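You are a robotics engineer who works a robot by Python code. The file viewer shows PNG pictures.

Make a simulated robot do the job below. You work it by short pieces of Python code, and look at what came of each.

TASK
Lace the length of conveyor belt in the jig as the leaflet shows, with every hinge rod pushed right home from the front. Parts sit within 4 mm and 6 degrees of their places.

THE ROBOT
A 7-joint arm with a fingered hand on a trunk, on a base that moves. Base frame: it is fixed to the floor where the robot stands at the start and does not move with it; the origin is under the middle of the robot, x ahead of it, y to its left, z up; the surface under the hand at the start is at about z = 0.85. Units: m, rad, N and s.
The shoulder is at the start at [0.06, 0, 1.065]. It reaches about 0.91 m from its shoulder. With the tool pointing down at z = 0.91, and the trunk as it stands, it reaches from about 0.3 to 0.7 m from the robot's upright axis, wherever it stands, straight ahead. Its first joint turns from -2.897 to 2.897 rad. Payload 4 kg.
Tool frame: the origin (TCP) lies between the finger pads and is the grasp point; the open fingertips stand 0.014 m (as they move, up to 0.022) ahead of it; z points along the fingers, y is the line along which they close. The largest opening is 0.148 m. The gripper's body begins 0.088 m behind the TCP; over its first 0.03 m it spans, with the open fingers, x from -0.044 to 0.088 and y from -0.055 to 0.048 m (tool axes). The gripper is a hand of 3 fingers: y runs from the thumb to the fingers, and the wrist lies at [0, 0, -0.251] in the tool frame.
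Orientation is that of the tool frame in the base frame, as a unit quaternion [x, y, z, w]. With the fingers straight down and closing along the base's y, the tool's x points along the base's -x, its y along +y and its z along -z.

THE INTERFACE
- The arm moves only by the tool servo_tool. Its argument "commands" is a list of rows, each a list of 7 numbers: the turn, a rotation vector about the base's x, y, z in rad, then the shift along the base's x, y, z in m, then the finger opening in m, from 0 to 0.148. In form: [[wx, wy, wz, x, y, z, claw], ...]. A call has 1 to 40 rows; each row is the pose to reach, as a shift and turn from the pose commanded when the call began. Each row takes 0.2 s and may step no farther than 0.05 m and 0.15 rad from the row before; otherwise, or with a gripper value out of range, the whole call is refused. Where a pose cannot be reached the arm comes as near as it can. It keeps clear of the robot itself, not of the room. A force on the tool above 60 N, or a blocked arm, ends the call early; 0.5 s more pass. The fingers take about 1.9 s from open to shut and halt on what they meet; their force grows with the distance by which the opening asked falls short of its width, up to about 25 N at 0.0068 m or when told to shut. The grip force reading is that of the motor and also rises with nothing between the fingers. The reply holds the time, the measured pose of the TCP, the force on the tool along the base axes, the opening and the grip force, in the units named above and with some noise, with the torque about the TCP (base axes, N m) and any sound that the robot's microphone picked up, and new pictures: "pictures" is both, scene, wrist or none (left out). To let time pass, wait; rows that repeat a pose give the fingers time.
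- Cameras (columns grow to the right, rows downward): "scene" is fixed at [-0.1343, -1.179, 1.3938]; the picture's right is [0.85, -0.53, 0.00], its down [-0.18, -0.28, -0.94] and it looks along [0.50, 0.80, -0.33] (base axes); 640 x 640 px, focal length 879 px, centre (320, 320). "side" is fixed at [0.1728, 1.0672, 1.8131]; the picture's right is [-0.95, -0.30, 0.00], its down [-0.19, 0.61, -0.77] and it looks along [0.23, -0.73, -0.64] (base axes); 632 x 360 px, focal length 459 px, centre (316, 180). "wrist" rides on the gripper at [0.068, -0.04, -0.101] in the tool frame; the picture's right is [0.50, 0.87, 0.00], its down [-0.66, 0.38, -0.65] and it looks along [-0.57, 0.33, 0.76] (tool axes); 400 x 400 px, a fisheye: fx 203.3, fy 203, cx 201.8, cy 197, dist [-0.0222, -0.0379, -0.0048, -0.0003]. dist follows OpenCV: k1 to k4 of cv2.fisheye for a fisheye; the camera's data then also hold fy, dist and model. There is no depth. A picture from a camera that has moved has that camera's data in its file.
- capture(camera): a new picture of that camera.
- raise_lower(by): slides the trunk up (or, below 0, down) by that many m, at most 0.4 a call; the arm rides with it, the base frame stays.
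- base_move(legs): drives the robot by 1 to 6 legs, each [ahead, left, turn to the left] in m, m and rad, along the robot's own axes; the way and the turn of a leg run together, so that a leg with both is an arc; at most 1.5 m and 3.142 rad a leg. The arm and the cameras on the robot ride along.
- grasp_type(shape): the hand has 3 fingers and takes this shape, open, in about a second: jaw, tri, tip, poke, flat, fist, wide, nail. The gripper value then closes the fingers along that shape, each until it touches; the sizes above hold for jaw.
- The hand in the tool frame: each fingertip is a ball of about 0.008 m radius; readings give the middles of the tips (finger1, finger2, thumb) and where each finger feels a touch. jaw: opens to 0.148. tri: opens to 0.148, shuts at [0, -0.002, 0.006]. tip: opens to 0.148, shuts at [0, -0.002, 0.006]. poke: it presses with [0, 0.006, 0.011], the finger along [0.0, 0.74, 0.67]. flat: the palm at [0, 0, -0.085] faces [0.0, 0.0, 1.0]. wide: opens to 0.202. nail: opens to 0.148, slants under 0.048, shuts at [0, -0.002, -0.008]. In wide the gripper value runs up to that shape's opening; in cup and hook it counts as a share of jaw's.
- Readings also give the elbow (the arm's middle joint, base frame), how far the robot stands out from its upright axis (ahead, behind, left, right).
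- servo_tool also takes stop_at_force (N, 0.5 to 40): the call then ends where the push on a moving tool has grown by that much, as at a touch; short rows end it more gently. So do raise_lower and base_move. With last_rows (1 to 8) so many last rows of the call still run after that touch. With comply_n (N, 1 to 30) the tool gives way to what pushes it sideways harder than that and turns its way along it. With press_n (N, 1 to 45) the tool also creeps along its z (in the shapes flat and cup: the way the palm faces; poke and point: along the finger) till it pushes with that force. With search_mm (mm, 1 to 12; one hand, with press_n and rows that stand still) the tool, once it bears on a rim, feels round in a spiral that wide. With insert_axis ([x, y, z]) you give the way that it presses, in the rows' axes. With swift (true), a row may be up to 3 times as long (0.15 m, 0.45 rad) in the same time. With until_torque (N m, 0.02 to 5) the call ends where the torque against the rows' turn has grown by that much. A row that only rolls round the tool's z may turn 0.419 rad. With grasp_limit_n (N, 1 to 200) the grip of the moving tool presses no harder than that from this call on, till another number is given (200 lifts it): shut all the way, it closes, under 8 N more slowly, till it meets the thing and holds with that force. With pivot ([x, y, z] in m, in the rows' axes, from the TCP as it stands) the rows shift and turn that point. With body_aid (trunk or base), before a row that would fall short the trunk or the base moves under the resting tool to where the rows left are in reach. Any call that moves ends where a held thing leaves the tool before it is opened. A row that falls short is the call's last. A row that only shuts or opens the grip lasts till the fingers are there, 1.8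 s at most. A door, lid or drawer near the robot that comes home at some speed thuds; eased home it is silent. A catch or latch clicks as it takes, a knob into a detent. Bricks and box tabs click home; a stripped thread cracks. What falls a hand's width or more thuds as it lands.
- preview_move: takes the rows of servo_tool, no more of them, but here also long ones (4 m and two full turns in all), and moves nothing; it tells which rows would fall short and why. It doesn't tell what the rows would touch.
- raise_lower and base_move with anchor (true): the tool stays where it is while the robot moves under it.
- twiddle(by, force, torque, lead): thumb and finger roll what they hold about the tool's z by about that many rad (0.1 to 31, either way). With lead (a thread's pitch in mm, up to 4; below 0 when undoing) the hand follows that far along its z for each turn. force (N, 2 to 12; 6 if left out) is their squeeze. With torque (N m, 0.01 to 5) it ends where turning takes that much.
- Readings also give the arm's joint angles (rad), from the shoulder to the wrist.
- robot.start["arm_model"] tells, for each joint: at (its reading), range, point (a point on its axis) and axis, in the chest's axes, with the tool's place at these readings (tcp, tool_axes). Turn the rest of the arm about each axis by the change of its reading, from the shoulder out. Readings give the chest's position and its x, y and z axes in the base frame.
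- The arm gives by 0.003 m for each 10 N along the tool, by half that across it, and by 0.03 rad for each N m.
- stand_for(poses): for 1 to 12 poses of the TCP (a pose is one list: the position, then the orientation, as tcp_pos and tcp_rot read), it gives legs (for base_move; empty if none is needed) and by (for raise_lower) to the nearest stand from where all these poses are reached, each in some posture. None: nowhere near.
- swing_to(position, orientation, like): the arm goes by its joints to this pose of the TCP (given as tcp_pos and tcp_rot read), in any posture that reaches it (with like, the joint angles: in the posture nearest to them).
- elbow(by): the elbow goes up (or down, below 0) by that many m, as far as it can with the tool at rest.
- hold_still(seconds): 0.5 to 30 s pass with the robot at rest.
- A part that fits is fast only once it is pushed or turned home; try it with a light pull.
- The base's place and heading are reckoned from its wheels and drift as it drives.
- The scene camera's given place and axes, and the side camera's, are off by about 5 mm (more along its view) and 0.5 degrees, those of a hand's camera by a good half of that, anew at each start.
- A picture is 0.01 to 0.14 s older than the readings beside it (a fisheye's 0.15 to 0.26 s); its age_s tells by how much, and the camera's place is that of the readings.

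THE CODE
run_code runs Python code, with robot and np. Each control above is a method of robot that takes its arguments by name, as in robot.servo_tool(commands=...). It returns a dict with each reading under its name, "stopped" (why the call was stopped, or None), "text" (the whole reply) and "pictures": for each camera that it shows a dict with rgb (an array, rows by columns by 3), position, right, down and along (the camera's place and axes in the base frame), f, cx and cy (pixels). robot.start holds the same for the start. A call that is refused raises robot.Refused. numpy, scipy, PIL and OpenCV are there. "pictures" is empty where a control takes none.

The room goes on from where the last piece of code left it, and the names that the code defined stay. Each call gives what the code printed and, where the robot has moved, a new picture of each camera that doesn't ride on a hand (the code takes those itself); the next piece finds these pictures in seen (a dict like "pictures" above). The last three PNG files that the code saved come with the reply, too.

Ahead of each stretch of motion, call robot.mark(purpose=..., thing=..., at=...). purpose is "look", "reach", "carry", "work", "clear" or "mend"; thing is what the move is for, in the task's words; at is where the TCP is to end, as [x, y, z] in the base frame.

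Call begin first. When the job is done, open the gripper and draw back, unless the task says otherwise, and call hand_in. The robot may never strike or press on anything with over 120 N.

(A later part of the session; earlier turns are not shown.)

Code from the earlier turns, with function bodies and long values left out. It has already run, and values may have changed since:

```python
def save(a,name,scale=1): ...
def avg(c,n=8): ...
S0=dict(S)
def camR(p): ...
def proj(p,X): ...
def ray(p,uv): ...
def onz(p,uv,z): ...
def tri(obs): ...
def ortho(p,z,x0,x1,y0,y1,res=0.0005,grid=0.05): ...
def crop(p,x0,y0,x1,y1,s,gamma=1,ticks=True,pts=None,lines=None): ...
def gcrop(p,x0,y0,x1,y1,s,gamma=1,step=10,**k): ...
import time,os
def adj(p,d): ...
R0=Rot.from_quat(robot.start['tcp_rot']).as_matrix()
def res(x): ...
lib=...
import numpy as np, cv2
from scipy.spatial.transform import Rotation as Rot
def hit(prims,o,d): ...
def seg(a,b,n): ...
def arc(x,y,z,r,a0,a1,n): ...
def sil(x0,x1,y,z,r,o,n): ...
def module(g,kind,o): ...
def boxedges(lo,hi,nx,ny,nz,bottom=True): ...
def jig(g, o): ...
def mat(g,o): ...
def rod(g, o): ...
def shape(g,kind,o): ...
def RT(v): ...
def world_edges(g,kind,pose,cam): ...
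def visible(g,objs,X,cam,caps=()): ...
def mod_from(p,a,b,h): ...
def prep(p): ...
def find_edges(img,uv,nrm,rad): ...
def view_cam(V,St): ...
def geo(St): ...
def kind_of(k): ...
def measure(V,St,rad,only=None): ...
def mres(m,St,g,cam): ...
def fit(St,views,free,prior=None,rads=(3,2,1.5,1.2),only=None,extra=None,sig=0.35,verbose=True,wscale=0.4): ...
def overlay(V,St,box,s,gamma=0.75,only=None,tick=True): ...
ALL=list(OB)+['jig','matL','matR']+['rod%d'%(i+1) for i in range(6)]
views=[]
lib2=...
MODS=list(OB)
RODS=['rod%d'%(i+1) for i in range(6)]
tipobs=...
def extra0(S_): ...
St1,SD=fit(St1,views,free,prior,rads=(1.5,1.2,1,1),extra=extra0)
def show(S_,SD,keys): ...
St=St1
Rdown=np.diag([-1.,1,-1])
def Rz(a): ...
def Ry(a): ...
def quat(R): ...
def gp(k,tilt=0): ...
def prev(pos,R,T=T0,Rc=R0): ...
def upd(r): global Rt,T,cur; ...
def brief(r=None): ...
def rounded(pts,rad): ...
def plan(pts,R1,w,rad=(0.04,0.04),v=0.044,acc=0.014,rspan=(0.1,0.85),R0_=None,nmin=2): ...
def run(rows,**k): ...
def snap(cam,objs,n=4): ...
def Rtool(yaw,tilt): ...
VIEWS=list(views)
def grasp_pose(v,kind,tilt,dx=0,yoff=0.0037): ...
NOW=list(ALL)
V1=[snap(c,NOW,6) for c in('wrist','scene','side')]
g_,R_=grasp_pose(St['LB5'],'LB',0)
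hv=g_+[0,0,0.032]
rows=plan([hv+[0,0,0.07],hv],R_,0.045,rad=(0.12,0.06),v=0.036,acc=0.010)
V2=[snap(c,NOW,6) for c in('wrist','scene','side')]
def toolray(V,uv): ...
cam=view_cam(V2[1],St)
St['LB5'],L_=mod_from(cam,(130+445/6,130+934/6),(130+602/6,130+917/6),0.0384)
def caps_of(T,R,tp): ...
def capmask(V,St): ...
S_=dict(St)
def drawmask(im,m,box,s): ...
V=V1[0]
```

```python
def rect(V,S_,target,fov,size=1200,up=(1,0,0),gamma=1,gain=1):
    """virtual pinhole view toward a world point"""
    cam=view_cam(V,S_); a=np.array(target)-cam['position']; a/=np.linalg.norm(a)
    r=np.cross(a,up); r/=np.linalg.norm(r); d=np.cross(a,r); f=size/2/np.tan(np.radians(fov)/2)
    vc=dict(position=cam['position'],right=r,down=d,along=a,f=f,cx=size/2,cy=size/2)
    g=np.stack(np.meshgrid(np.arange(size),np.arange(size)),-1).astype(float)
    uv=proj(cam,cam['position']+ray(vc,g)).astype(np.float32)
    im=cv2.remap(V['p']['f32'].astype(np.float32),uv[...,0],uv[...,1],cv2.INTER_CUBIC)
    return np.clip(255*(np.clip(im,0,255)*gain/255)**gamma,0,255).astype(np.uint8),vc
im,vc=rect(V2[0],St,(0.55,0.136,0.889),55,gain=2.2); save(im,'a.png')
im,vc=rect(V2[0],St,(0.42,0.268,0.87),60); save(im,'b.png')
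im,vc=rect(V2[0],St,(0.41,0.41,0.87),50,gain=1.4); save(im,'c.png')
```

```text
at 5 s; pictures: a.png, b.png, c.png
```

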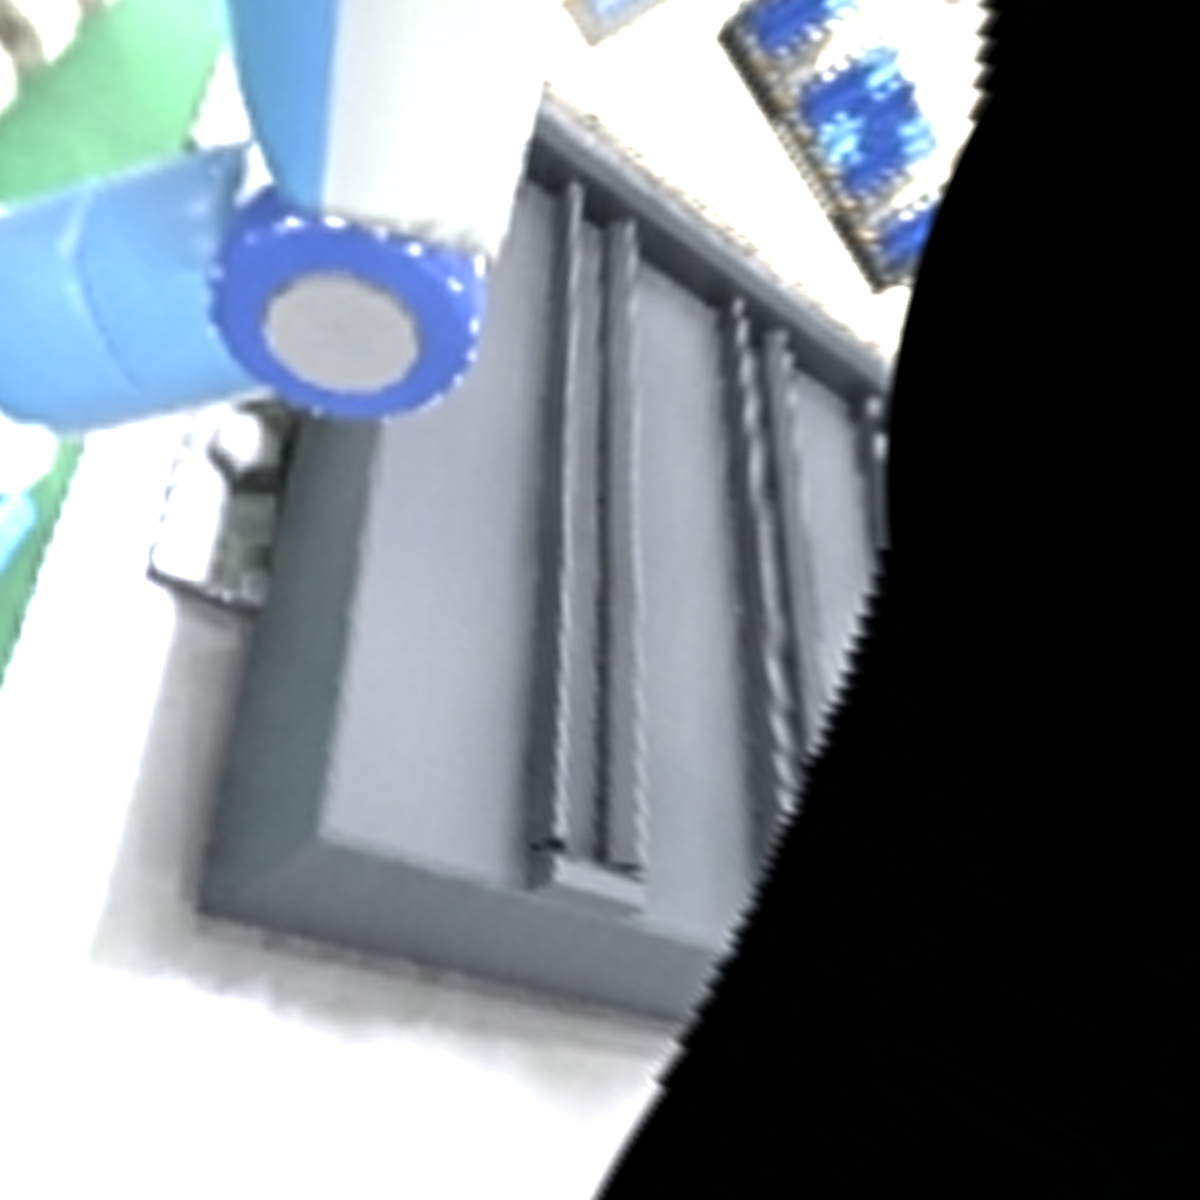

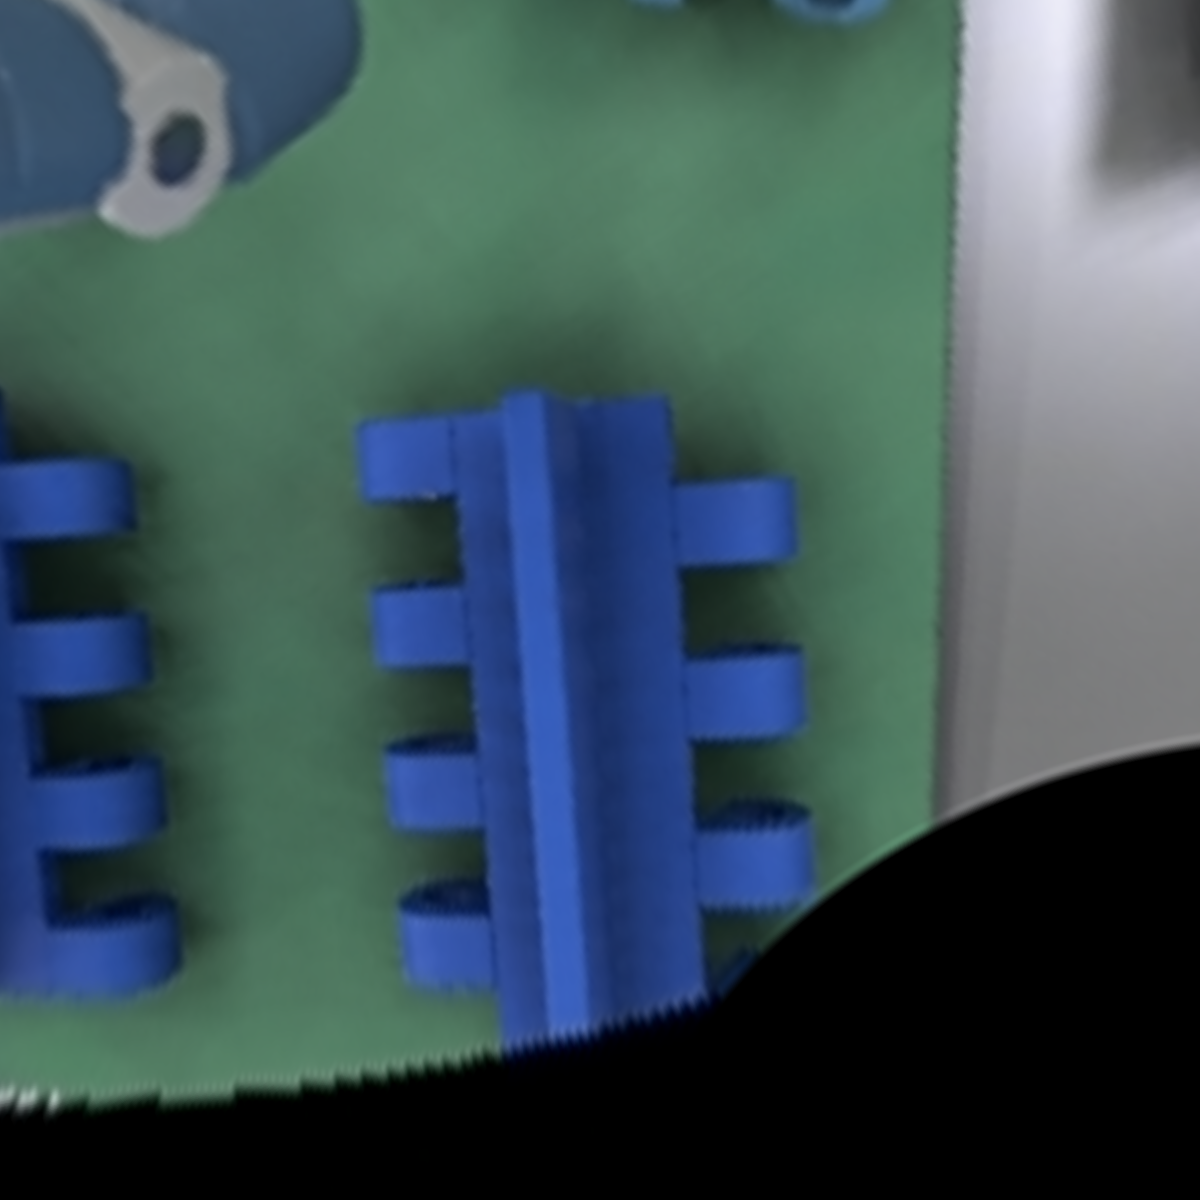

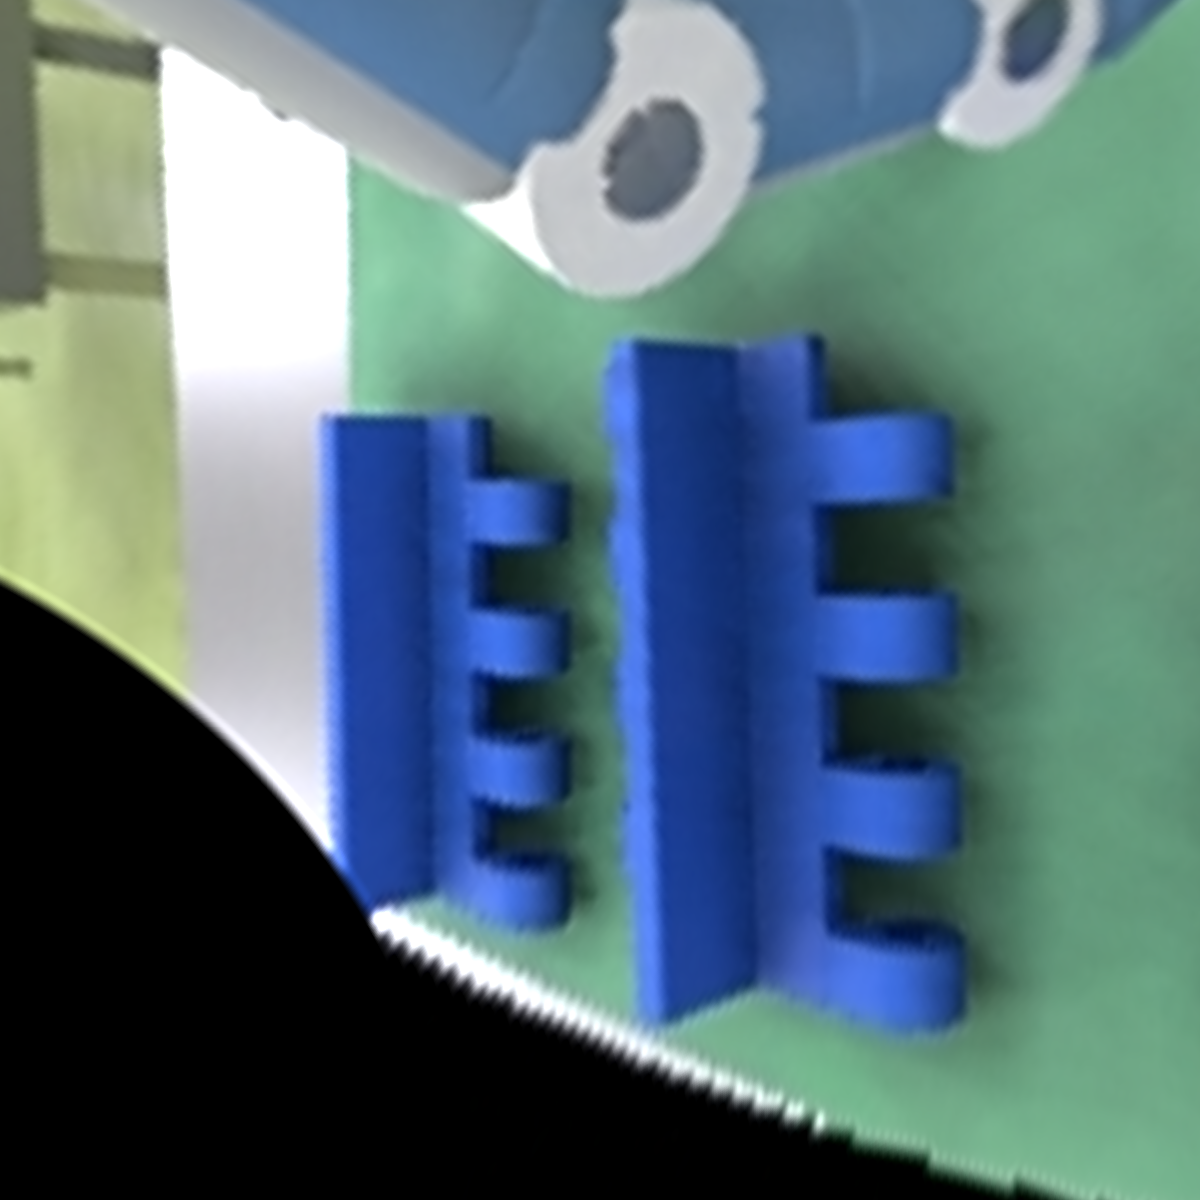

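```python
lib2=lib2.replace("a=255*(np.clip(a,0,255)/255)**0.7","a=np.clip(a,0,255)").replace("(b>3.5)","(b>2.5)").replace("np.minimum(b/14,1)","np.minimum(b/12,1)")
exec(lib2)
lib=lib.replace("""            E+=[seg([g['sx1'],y+s*g['gw'],0],[g['wx0'],y+s*g['gw'],0],25),seg([g['sx1'],y+s*g['gw'],g['gh']],[g['wx0'],y+s*g['gw'],g['gh']],25)]
""","""            if g.get('rails',0)>0.5: E+=[seg([g['sx1'],y+s*g['gw'],g['gh']],[g['wx0'],y+s*g['gw'],g['gh']],50)]
""").replace("E+=boxedges(lo,hi,1,80,3)","E+=[seg([g['wx0'],-g['ww'],0],[g['wx0'],g['ww'],0],80),seg([g['wx1'],-g['ww'],g['wh']],[g['wx1'],g['ww'],g['wh']],80)]")
exec(lib)
def caps_of(T,R,tp):
    caps=[]
    for t in np.array(tp):
        rr=np.linalg.norm(t[:2]); u=np.r_[t[:2]/rr,0]; Z=np.array([0,0,1.])
        f=lambda a: np.interp(rr,[0.008,0.025,0.082],a)
        j2=u*f([0.026,0.041,0.080])+Z*f([-0.007,-0.011,-0.016]); j1=u*f([0.048,0.056,0.067])+Z*f([-0.040,-0.044,-0.050]); b=u*0.041+Z*-0.095
        W_=lambda x:T+R@x
        caps+=[(W_(t),W_(j2),0.0108),(W_(j2),W_(j1),0.0118),(W_(j1),W_(b),0.0115)]
    return caps
for V in VIEWS:
    V['img']=prep(V['p'])
    if 'Rt' not in V: V['Rt']=R0; V['tips']=np.array(robot.start['fingertips'])
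    V['caps']=caps_of(V['tcp'],V['Rt'],V['tips'])
St['LB5b']=St['LB5'].copy(); St['LB5']=St1['LB5']=np.array([0.5024,0.28,0.8547,0,0,-0.0041])
NOW=[k if k!='LB5' else 'LB5b' for k in ALL if not k.startswith('mat')]
for V in VIEWS: V['objs']=[k for k in V['objs'] if not k.startswith('mat')]
for V in V2: V['objs']=list(NOW)
V1[2]['mask']=np.zeros((360,632),np.uint8); cv2.fillPoly(V1[2]['mask'],[np.int32([[305,60],[500,40],[500,110],[385,125],[380,150],[350,165],[305,160]])],1)
V2[1]['mask']=np.zeros((640,640),np.uint8)
for V in(views[2],V1[0],V2[0]): St[V['id']]=np.zeros(6)
St['k_wrist']=np.zeros(3)
for k,v in dict(rt=.005,kw=.012,dw=.0163).items(): St['g_'+k][0]=v
FV=[views[0],V1[2],views[2],V1[0],V2[0],V2[1]]
left=[k for k in NOW if k[:2] in('DB','WH','GR','LB') and St[k][1]>0]
t=time.time()
for V in(V1[0],V2[0]):
    St,SD=fit(St,[V],{V['id']:range(6)},{V['id']:(0,[.004]*3+[.01]*3)},rads=(5,4,3,2),only=[k for k in left if k!='LB5b']+['jig']); print(St[V['id']])
St,SD=fit(St,[V2[0],V2[1]],{'LB5b':[0,1,5]},rads=(4,3,2),only=['LB5b']); print(St['LB5b'])
MODS2=MODS+['LB5b']
def extra1(S_):
    r=[(proj(adj(S0[c],S_['c_'+c]),X)-uv)/0.8 for c,X,uv in tipobs]
    zm_=S_['DB1'][2]
    e=[(S_[k][2]-zm_)/0.0001 for k in MODS2]+[(S_[k][2]-S_['rod1'][2])/0.0001 for k in RODS]
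    zt=S_['jig'][2]-S_['g_jh'][0]
    e+=[(zt-0.85)/0.003,(zm_-zt-0.003)/0.001]
    e+=list((S_[V1[0]['id']]-S_[V2[0]['id']])/np.r_[[.0009]*3,[.002]*3])
    return np.r_[np.concatenate(r),e]
free={'c_scene':range(6),'c_side':range(6),'c_wrist':range(6),'k_wrist':range(3)}
prior={'c_scene':(0,[.006]*3+[.008]*3),'c_side':(0,[.006]*3+[.008]*3),'c_wrist':(0,[.003]*3+[.005]*3),'k_wrist':(0,[0.001,0.005,0.005])}
for k in MODS2+RODS+['jig']: free[k]=[0,1,2,5]
for V in(views[2],V1[0],V2[0]): free[V['id']]=range(6); prior[V['id']]=(0,[.003,.003,.001,.002,.002,.003])
prior[views[2]['id']]=(0,[.0007]*3+[.002]*3)
for k in 'kp gap rt dw zk kr hr hf kw py kt jw jh jd wx0 wx1 wh sx0 sx1 sw sh lw lz0 lz1 rl'.split(): free['g_'+k]=[0]; prior['g_'+k]=(St['g_'+k].copy(),0.001)
St,SD=fit(St,FV,free,prior,rads=(1.8,1.3,1.1),extra=extra1)
print(time.time()-t)
show(St,SD,['c_scene','c_side','c_wrist','k_wrist',views[2]['id'],V1[0]['id'],V2[0]['id']]+MODS2+['jig','rod1'])
print({k:round(v*1000,2) for k,v in geo(St).items()})
save(drawmask(overlay(V2[0],St,(0,0,400,340),4),capmask(V2[0],St),(0,0),4),'a.png')
```

```text
n 3786 med 0.302
[-0.0007 -0.0024 -0.0008 -0.0009  0.0008  0.0016]
n 2139 med 0.295
[-0.0008 -0.0031  0.0016  0.0014  0.0008  0.0009]
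n 327 med 0.368
[ 0.5323  0.2549  0.8546  0.      0.     -0.1804]
n 22044 med 0.213
64.14495611190796
c_scene [-0.0031 -0.007   0.0008 -0.0034  0.0092 -0.0057] [0.0027 0.0025 0.001  0.0004 0.0005 0.002 ]
c_side [-0.0001  0.0008 -0.0011 -0.0012 -0.0001 -0.0057] [0.0025 0.0023 0.0018 0.0008 0.0013 0.0021]
c_wrist [ 0.     -0.0037  0.0053 -0.0021 -0.0036  0.0022] [0.0012 0.001  0.0011 0.0016 0.0023 0.002 ]
k_wrist [ 0.0007  0.0005 -0.0018] [0.0007 0.003  0.0023]
v0wrist [ 0.      0.0001 -0.0003  0.0002 -0.0017  0.0001] [0.0007 0.0007 0.0005 0.0013 0.0014 0.0014]
v1wrist [-0.0002 -0.0003 -0.0008  0.0001  0.0011  0.0008] [0.0008 0.0008 0.0005 0.0013 0.0013 0.0015]
v4wrist [ 0.0001 -0.0003  0.0006 -0.0001  0.0008  0.0005] [0.0009 0.0009 0.0006 0.0012 0.0013 0.0015]
LB1 [ 0.6066 -0.2991  0.853   0.      0.      0.082 ] [0.0011 0.0014 0.0009 0.0054]
LB2 [ 0.6888 -0.3235  0.8531  0.      0.     -0.2227] [0.0012 0.0015 0.0009 0.0059]
LB3 [ 0.5857 -0.3893  0.8531  0.      0.      0.0098] [0.0012 0.0015 0.0009 0.0056]
LB4 [ 0.5754 -0.4916  0.8531  0.      0.     -0.0365] [0.0013 0.0016 0.0009 0.0052]
GR2 [ 0.6602 -0.4136  0.853   0.      0.     -0.0958] [0.0013 0.0016 0.0009 0.0053]
DB1 [0.3977 0.2693 0.8531 0.     0.     0.073 ] [0.0009 0.0013 0.0009 0.0025]
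DB2 [0.4008 0.3777 0.853  0.     0.     0.0652] [0.001  0.0014 0.0009 0.0029]
DB3 [0.3919 0.4648 0.8531 0.     0.     0.0005] [0.0011 0.0015 0.0009 0.0035]
DB4 [ 0.5411  0.3774  0.853   0.      0.     -0.0061] [0.0011 0.0014 0.0009 0.0032]
DB5 [0.5539 0.4631 0.8531 0.     0.     0.0347] [0.0012 0.0015 0.0009 0.0036]
LB5 [ 0.5036  0.2816  0.853   0.      0.     -0.0081] [0.0009 0.0014 0.0009 0.0051]
WH1 [ 0.6406  0.277   0.8531  0.      0.     -0.1787] [0.001  0.0014 0.0009 0.0029]
WH2 [ 0.6726  0.4583  0.8531  0.      0.     -0.0083] [0.0012 0.0016 0.0009 0.0037]
GR1 [0.6533 0.3742 0.853  0.     0.     0.0815] [0.0011 0.0015 0.0009 0.0067]
LB5b [ 0.5333  0.2559  0.853   0.      0.     -0.1657] [0.0009 0.0014 0.0009 0.0041]
jig [ 0.4941 -0.015   0.8874  0.      0.      0.0003] [0.0008 0.0013 0.0007 0.0021]
rod1 [ 0.3431 -0.2839  0.877   0.      0.     -0.0056] [0.001  0.0015 0.0008 0.0057]
{'kp': 25.37, 'gap': 0.4, 'rt': 5.55, 'kt': 7.7, 'dw': 16.25, 'zk': 9.23, 'kr': 7.71, 'dt': 3.0, 'ri': 0.3, 'ki': 0.3, 'hr': 38.68, 'hf': 64.66, 'kw': 11.77, 'py': 25.5, 'hole': 3.6, 'jw': 194.83, 'jh': 38.27, 'jd': 171.8, 'wx0': 161.21, 'wx1': 165.57, 'ww': 186.37, 'wh': 13.22, 'sx0': 4.13, 'sx1': 8.0, 'sw': 9.28, 'sh': 4.63, 'gw': 7.42, 'gh': 6.12, 'lw': 70.68, 'lz0': -32.18, 'lz1': -14.74, 'mx': 209.65, 'my': 153.25, 'mt': 3.0, 'hl': 12.08, 'hd': 5.3, 'rr': 3.0, 'rl': 162.43, 'tl': 8.0, 'tr': 0.96}
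at 5 s; pictures: a.png
```

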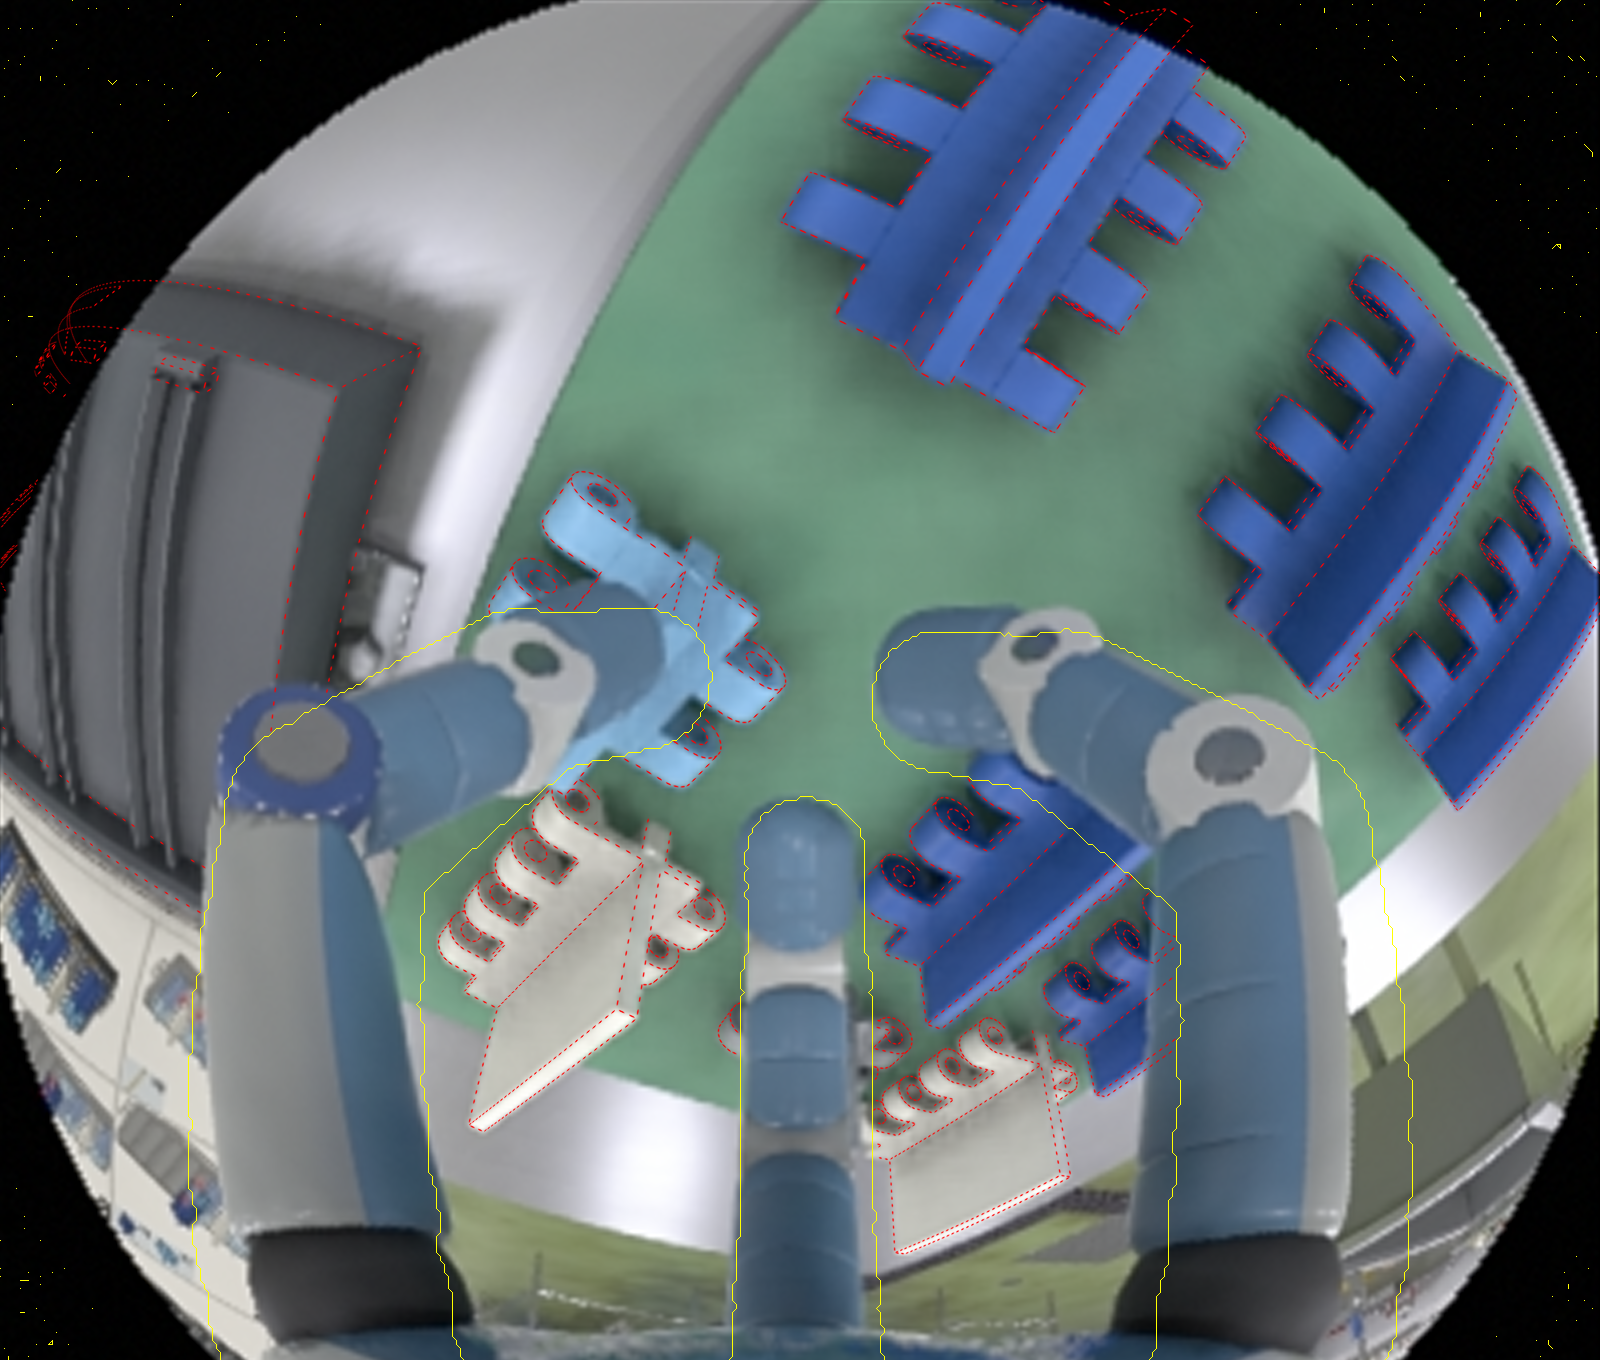

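```python
def clearance(Tt,R,tp,objs,S_=None):
    S_=S_ or St; g=geo(S_); out={}
    pts=[];rs=[]
    for j,(a,b,r) in enumerate(caps_of(Tt,R,tp)):
        for s in np.linspace(0,1,7): pts.append(a+(b-a)*s); rs.append(r-0.001)
    pts=np.array(pts);rs=np.array(rs)
    for k in objs:
        Ro,t=RT(S_[k]); q=(pts-t)@Ro; d=np.full(len(q),9.)
        for p in shape(g,kind_of(k),np.array([0,0,1.]))[0]:
            if p[0]=='b': lo,hi=np.array(p[1]),np.array(p[2])
            else: lo,hi=np.array([p[1],p[3]-p[5],p[4]-p[5]]),np.array([p[2],p[3]+p[5],p[4]+p[5]])
            d=np.minimum(d,np.linalg.norm(np.maximum(np.maximum(lo-q,q-hi),0),axis=1)-rs)
        if d.min()<0.015: out[k]=round(float(d.min())*1000,1)
    return out
for k,v in dict(kp=.0254,py=.0254).items(): St['g_'+k][0]=v
for tilt in(0,6,10):
    g_,R_=grasp_pose(St['LB5b'],'LB',tilt,yoff=0.0045); print(tilt,clearance(g_,R_,cur['fingertips'],NOW))
```

```text
0 {'LB5b': 3.5, 'WH1': 1.7}
6 {'LB5b': 3.5, 'WH1': 6.7}
10 {'LB5b': 3.5, 'WH1': 9.7}
at 5 s; pictures: none, as the robot has not moved
```

```python
def cam_in_tool():
    W=[V for V in VIEWS if V['cam']=='wrist']
    pos=np.mean([(V['p']['position']-V['tcp'])@V['Rt'] for V in W]+[[0.068,-0.04,-0.101]]*2,0)
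    R=Rot.from_matrix([V['Rt'].T@camR(V['p']).T for V in W]).mean().as_matrix()
    return pos,R
def true_pose(V,S_=None):
    S_=dict(S_ or St); S_['c_wrist']=np.zeros(6); cam=view_cam(V,S_); pos,Rc=cam_in_tool()
    R=camR(cam).T@Rc.T
    return cam['position']-R@pos,R
T,Rt=true_pose(V2[0]); print(T)
g_,R_=grasp_pose(St['LB5b'],'LB',7,yoff=0.0045)
robot.mark(purpose='reach',thing='light blue belt module for row 1',at=g_.tolist())
rows=plan([np.r_[g_[:2],T[2]],g_],R_,0.045,rad=(0.02,0.014),v=0.016,acc=0.007,rspan=(0,0.55))
print(len(rows),g_)
run(rows); print(cur['fingertips'])
V3=[snap(c,NOW,4) for c in('wrist','scene')]
save(overlay(V3[0],St,(110,80,290,260),7),'a.png')
save(crop(V3[1]['p'],170,220,260,320,10),'b.png')
```

```text
[0.5033 0.2823 0.9242]
7 [0.5333 0.2605 0.8905]
t 6.4 tcp [0.5339, 0.2599, 0.8903] eul [-0.2  -7.15 -9.64] F [0.0, -0.5, 0.6] M [0.02, 0.0, -0.01] w 0.0447 g 0.1 stop None ["joints allow a turn about the tool's z of: [5.236, -2.618]"]
[[0.0254, 0.0146, 0.0062], [-0.0254, 0.0152, 0.006], [0.0002, -0.0306, 0.0054]]
at 6 s; pictures: scene, side, a.png, b.png
```

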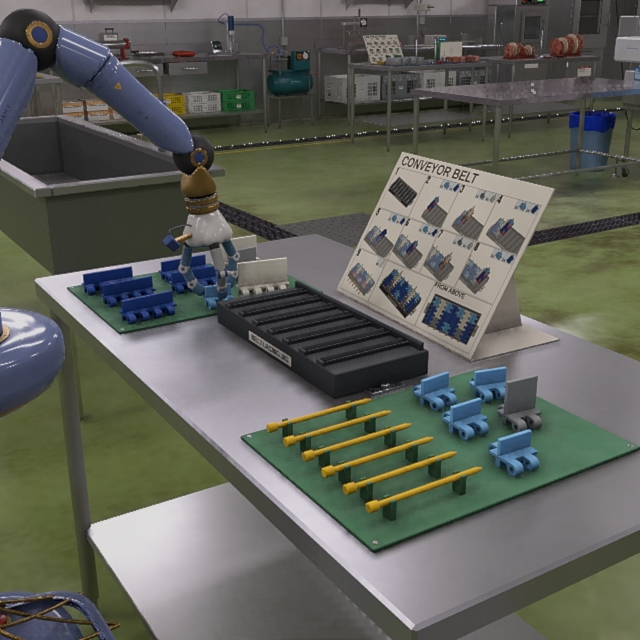

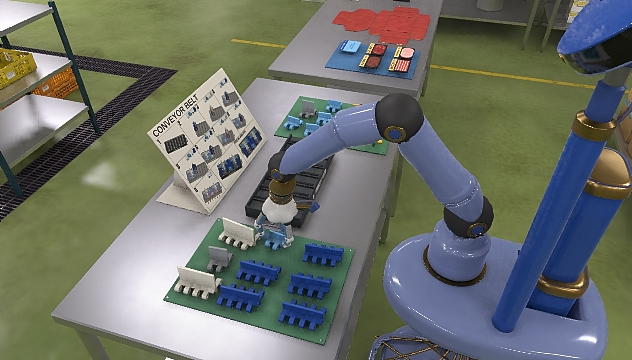

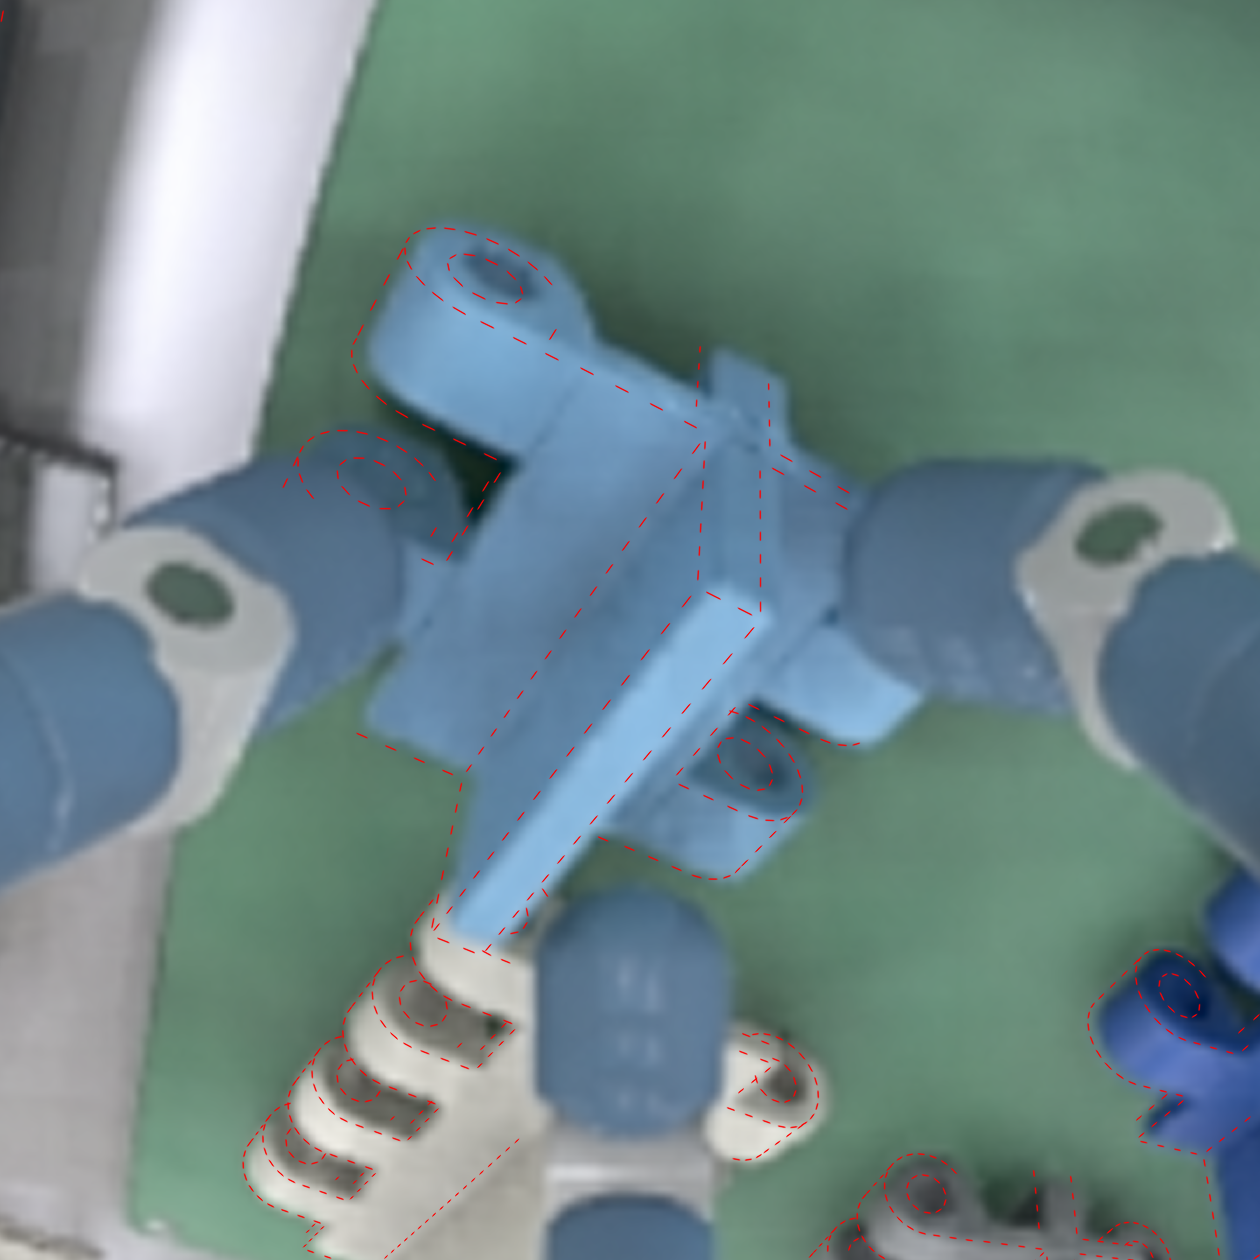

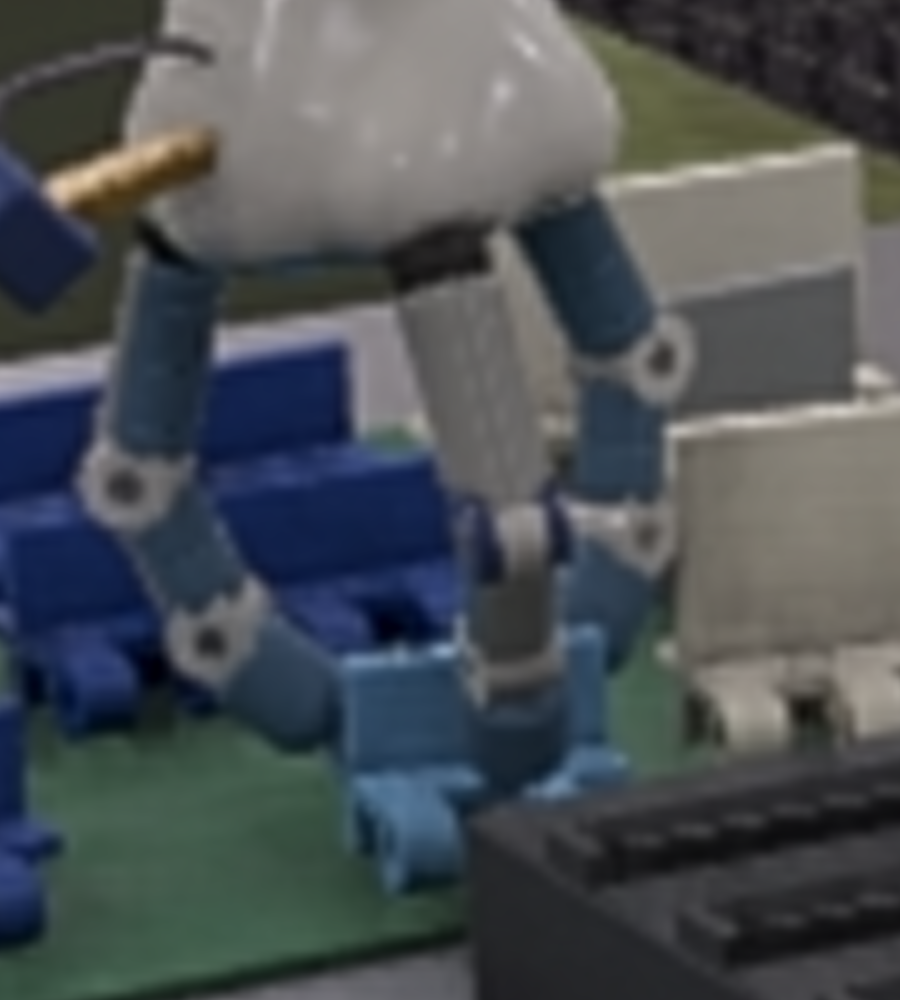

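```python
run([[0,0,0,0,0,0,0.0]],grasp_limit_n=15); print(cur['text'])
V4=[snap(c,NOW,4) for c in('wrist','scene')]
save(overlay(V4[0],St,(110,80,290,260),7),'a.png')
save(crop(V4[1]['p'],170,220,260,320,10),'b.png')
```

```text
t 8.3 tcp [0.5341, 0.2601, 0.8901] eul [-0.2  -7.15 -9.64] F [-0.5, 0.2, -0.1] M [-0.01, 0.0, 0.02] w 0.0102 g 11.4 stop None ['mean force: [0.12, -0.11, 0.12]', 'touch: [-, [-0.0091, -0.0018, 0.0064], [-0.0004, -0.0062, 0.0061]]', "joints allow a turn about the tool's z of: [5.236, -2.618]"]
time_s: 8.3
tcp_pos: [0.5341, 0.2601, 0.8901]
tcp_rot: [0.084, 0.995, -0.007, 0.062]
contact_force: [-0.5, 0.2, -0.1]
mean force: [0.12, -0.11, 0.12]
ft_torque: [-0.01, 0.0, 0.02]
gripper_width: 0.0102
grasp_force: 11.4
shape: jaw
fingertips: [[0.0136, 0.0084, 0.0065], [-0.0086, 0.0062, 0.0052], [-0.0001, -0.0129, 0.0055]]
touch: [-, [-0.0091, -0.0018, 0.0064], [-0.0004, -0.0062, 0.0061]]
joint angles: [-0.447, 0.531, -0.433, 1.874, 0.293, 0.679, -1.539]
elbow: [0.2468, 0.2915, 1.3396]
joints allow a turn about the tool's z of: [5.236, -2.618]
trunk travel left (down, up): [-0.5, 0.09]
robot x, y, heading: [0.0055, 0.218, 0.0]
stands out: [0.581, 0.285, 0.323, 0.3]
chest position: [0.0009, 0.2201, 1.0659]
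chest axes: [[1.0, 0.0005, -0.0001], [-0.0005, 1.0, -0.0001], [0.0001, 0.0001, 1.0]]
at 8 s; pictures: scene, side, a.png, b.png
```

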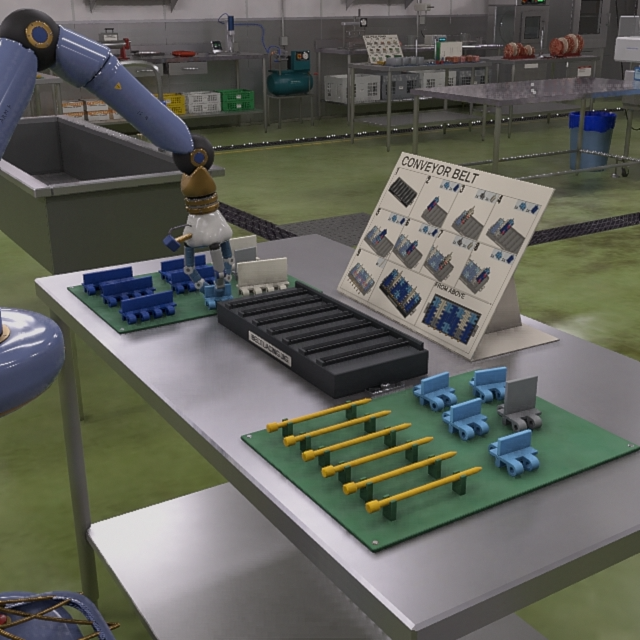

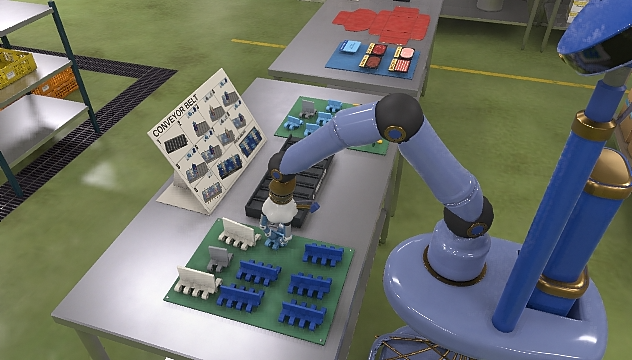

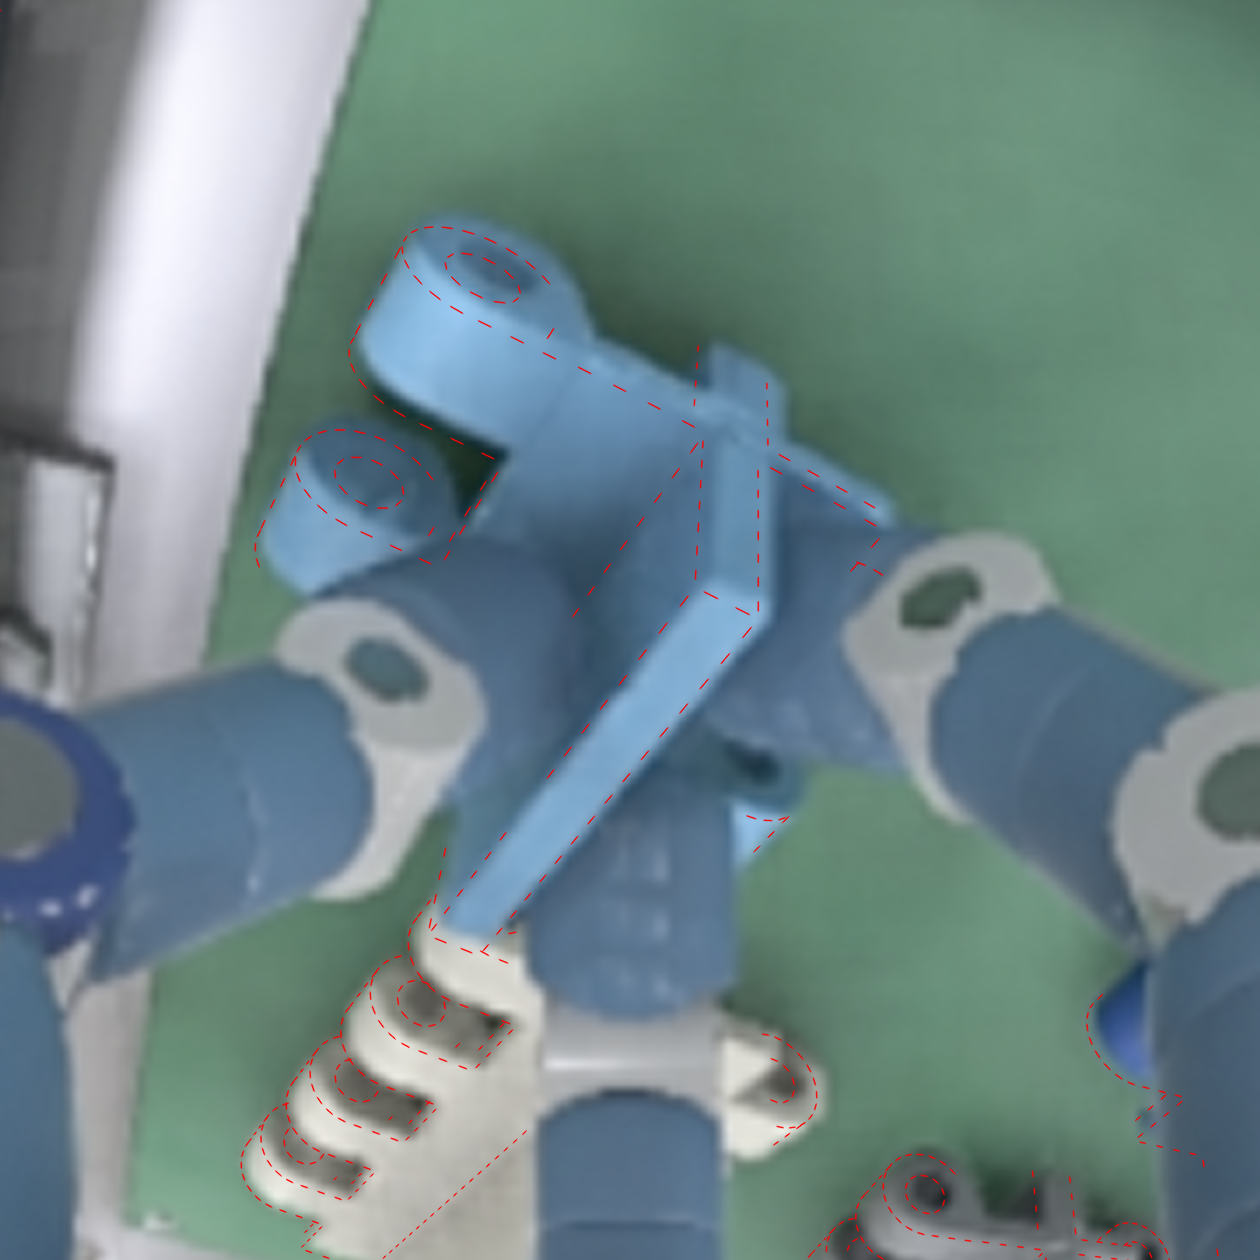

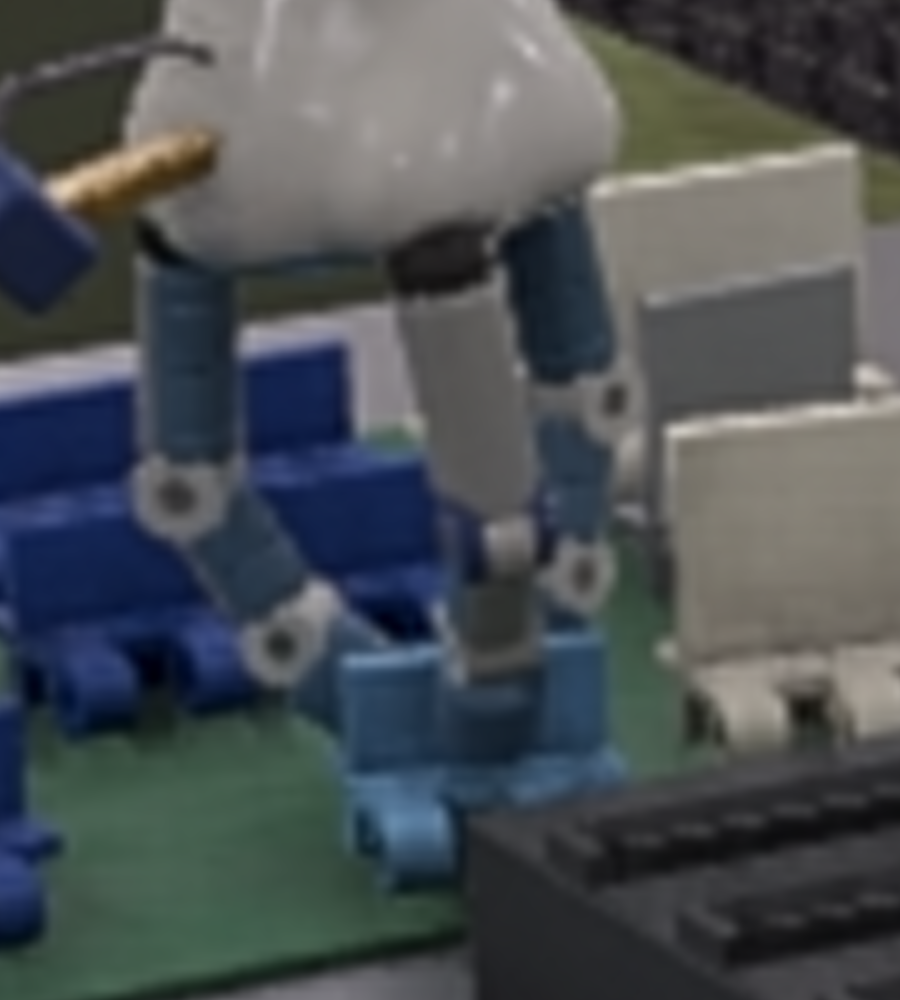

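```python
def locate(V,objs_free,only=None,rads=(3,2,1.3,1.0),vprior=(.002,.004),oprior=None,others=()):
    global St
    St.setdefault(V['id'],np.zeros(6))
    free={V['id']:range(6)}; free.update(objs_free); prior={V['id']:(0,[vprior[0]]*3+[vprior[1]]*3)}
    if oprior: prior.update(oprior)
    St,SD=fit(St,[V]+list(others),free,prior,rads=rads,only=only)
    print(' view',St[V['id']]*1000,'sd',SD[V['id']]*1000)
    for k in objs_free: print(' ',k,St[k],'sd',SD[k]*1000)
    return SD
def near(V,objs,d=0.3): return [k for k in objs if k=='jig' or np.linalg.norm(St[k][:3]-V['tcp'])<d]
locate(V3[0],{'LB5b':[0,1,5]},only=near(V3[0],NOW))
St['LB5c']=St['LB5b'].copy(); NOW=[k if k!='LB5b' else 'LB5c' for k in NOW]
for V in V4: V['objs']=list(NOW)
locate(V4[0],{'LB5c':range(6)},only=near(V4[0],NOW))
def inhand(V,k):
    Tt,R=true_pose(V); Ro,t=RT(St[k]); return (t-Tt)@R,R.T@Ro
def tool_for(pose,H):
    Ro,t=RT(pose); R=Ro@H[1].T; return t-R@H[0],R
H=inhand(V4[0],'LB5c'); print(H[0],Rot.from_matrix(H[1]@Rdown).as_euler('xyz',degrees=True))
def slot(row,kind,front):
    J=St['jig']; L=(0.0508 if kind in('LB','GR') else 0.1016); xc=XC+(-0.0762+L/2 if front else 0.0762-L/2)
    return np.r_[J[:3]+Rz(J[5])@[xc,(4-row)*0.0508,0],0,0,J[5]]
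XC=0.0846
tgt=slot(1,'LB',False); p_,R_=tool_for(tgt,H)
T,Rt=true_pose(V4[0])
robot.mark(purpose='carry',thing='light blue belt module to the back of row 1',at=p_.tolist())
hv=p_+[0,0,0.022]; zt=T[2]+0.088
rows=plan([np.r_[T[:2],zt],np.r_[hv[:2],zt],hv],R_,0.0,rad=[(0.03,0.04),(0.04,0.03)],v=0.036,acc=0.009,rspan=(0.25,0.85))
print(len(rows)); run(rows); print(cur['fingertips'],hv)
St['LB5h']=np.r_[T+Rt@H[0],Rot.from_matrix(Rt@H[1]).as_rotvec()]
NOW=[k if k!='LB5c' else 'LB5h' for k in NOW]
V5=[snap(c,NOW,6) for c in('wrist','scene')]
save(overlay(V5[0],St,(40,20,360,300),5),'a.png')
save(crop(V5[1]['p'],230,210,350,330,9,0.7),'b.png')
```

```text
n 1348 med 0.208
 view [ 0.7835 -1.1108  0.2975 -6.4097  3.0371  1.2631] sd [0.0754 0.0662 0.0876 0.6199 0.8403 0.4925]
  LB5b [ 0.5333  0.256   0.853   0.      0.     -0.1628] sd [0.133  0.0951 3.1842]
n 1258 med 0.202
 view [ 0.8134 -1.1251  0.3563  0.2827 -1.3862  0.7074] sd [0.0738 0.0673 0.0865 0.6143 0.8343 0.5025]
  LB5c [ 0.5327  0.2554  0.8533  0.0008  0.0053 -0.1739] sd [0.3932 0.177  0.4563 5.8508 8.0896 4.9723]
[ 0.0046 -0.0046  0.0364] [-0.0113  7.4865  0.2995]
11
t 10.9 tcp [0.6277, 0.1417, 0.9462] eul [-0.35 -7.34  0.14] F [-0.7, 0.2, -1.8] M [-0.01, -0.01, -0.02] w 0.0082 g 15.5 stop None ['touch: [[0.0025, 0.0026, 0.0038], [-0.0036, 0.0029, 0.0046], [-0.0006, -0.0062, 0.0056]]', "joints allow a turn about the tool's z of: [5.411, -1.745]"]
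[[0.006, 0.0062, 0.0031], [-0.0051, 0.0055, 0.0036], [-0.0007, -0.0112, 0.0052]] [0.6293 0.1421 0.9461]
at 11 s; pictures: scene, side, a.png, b.png
```

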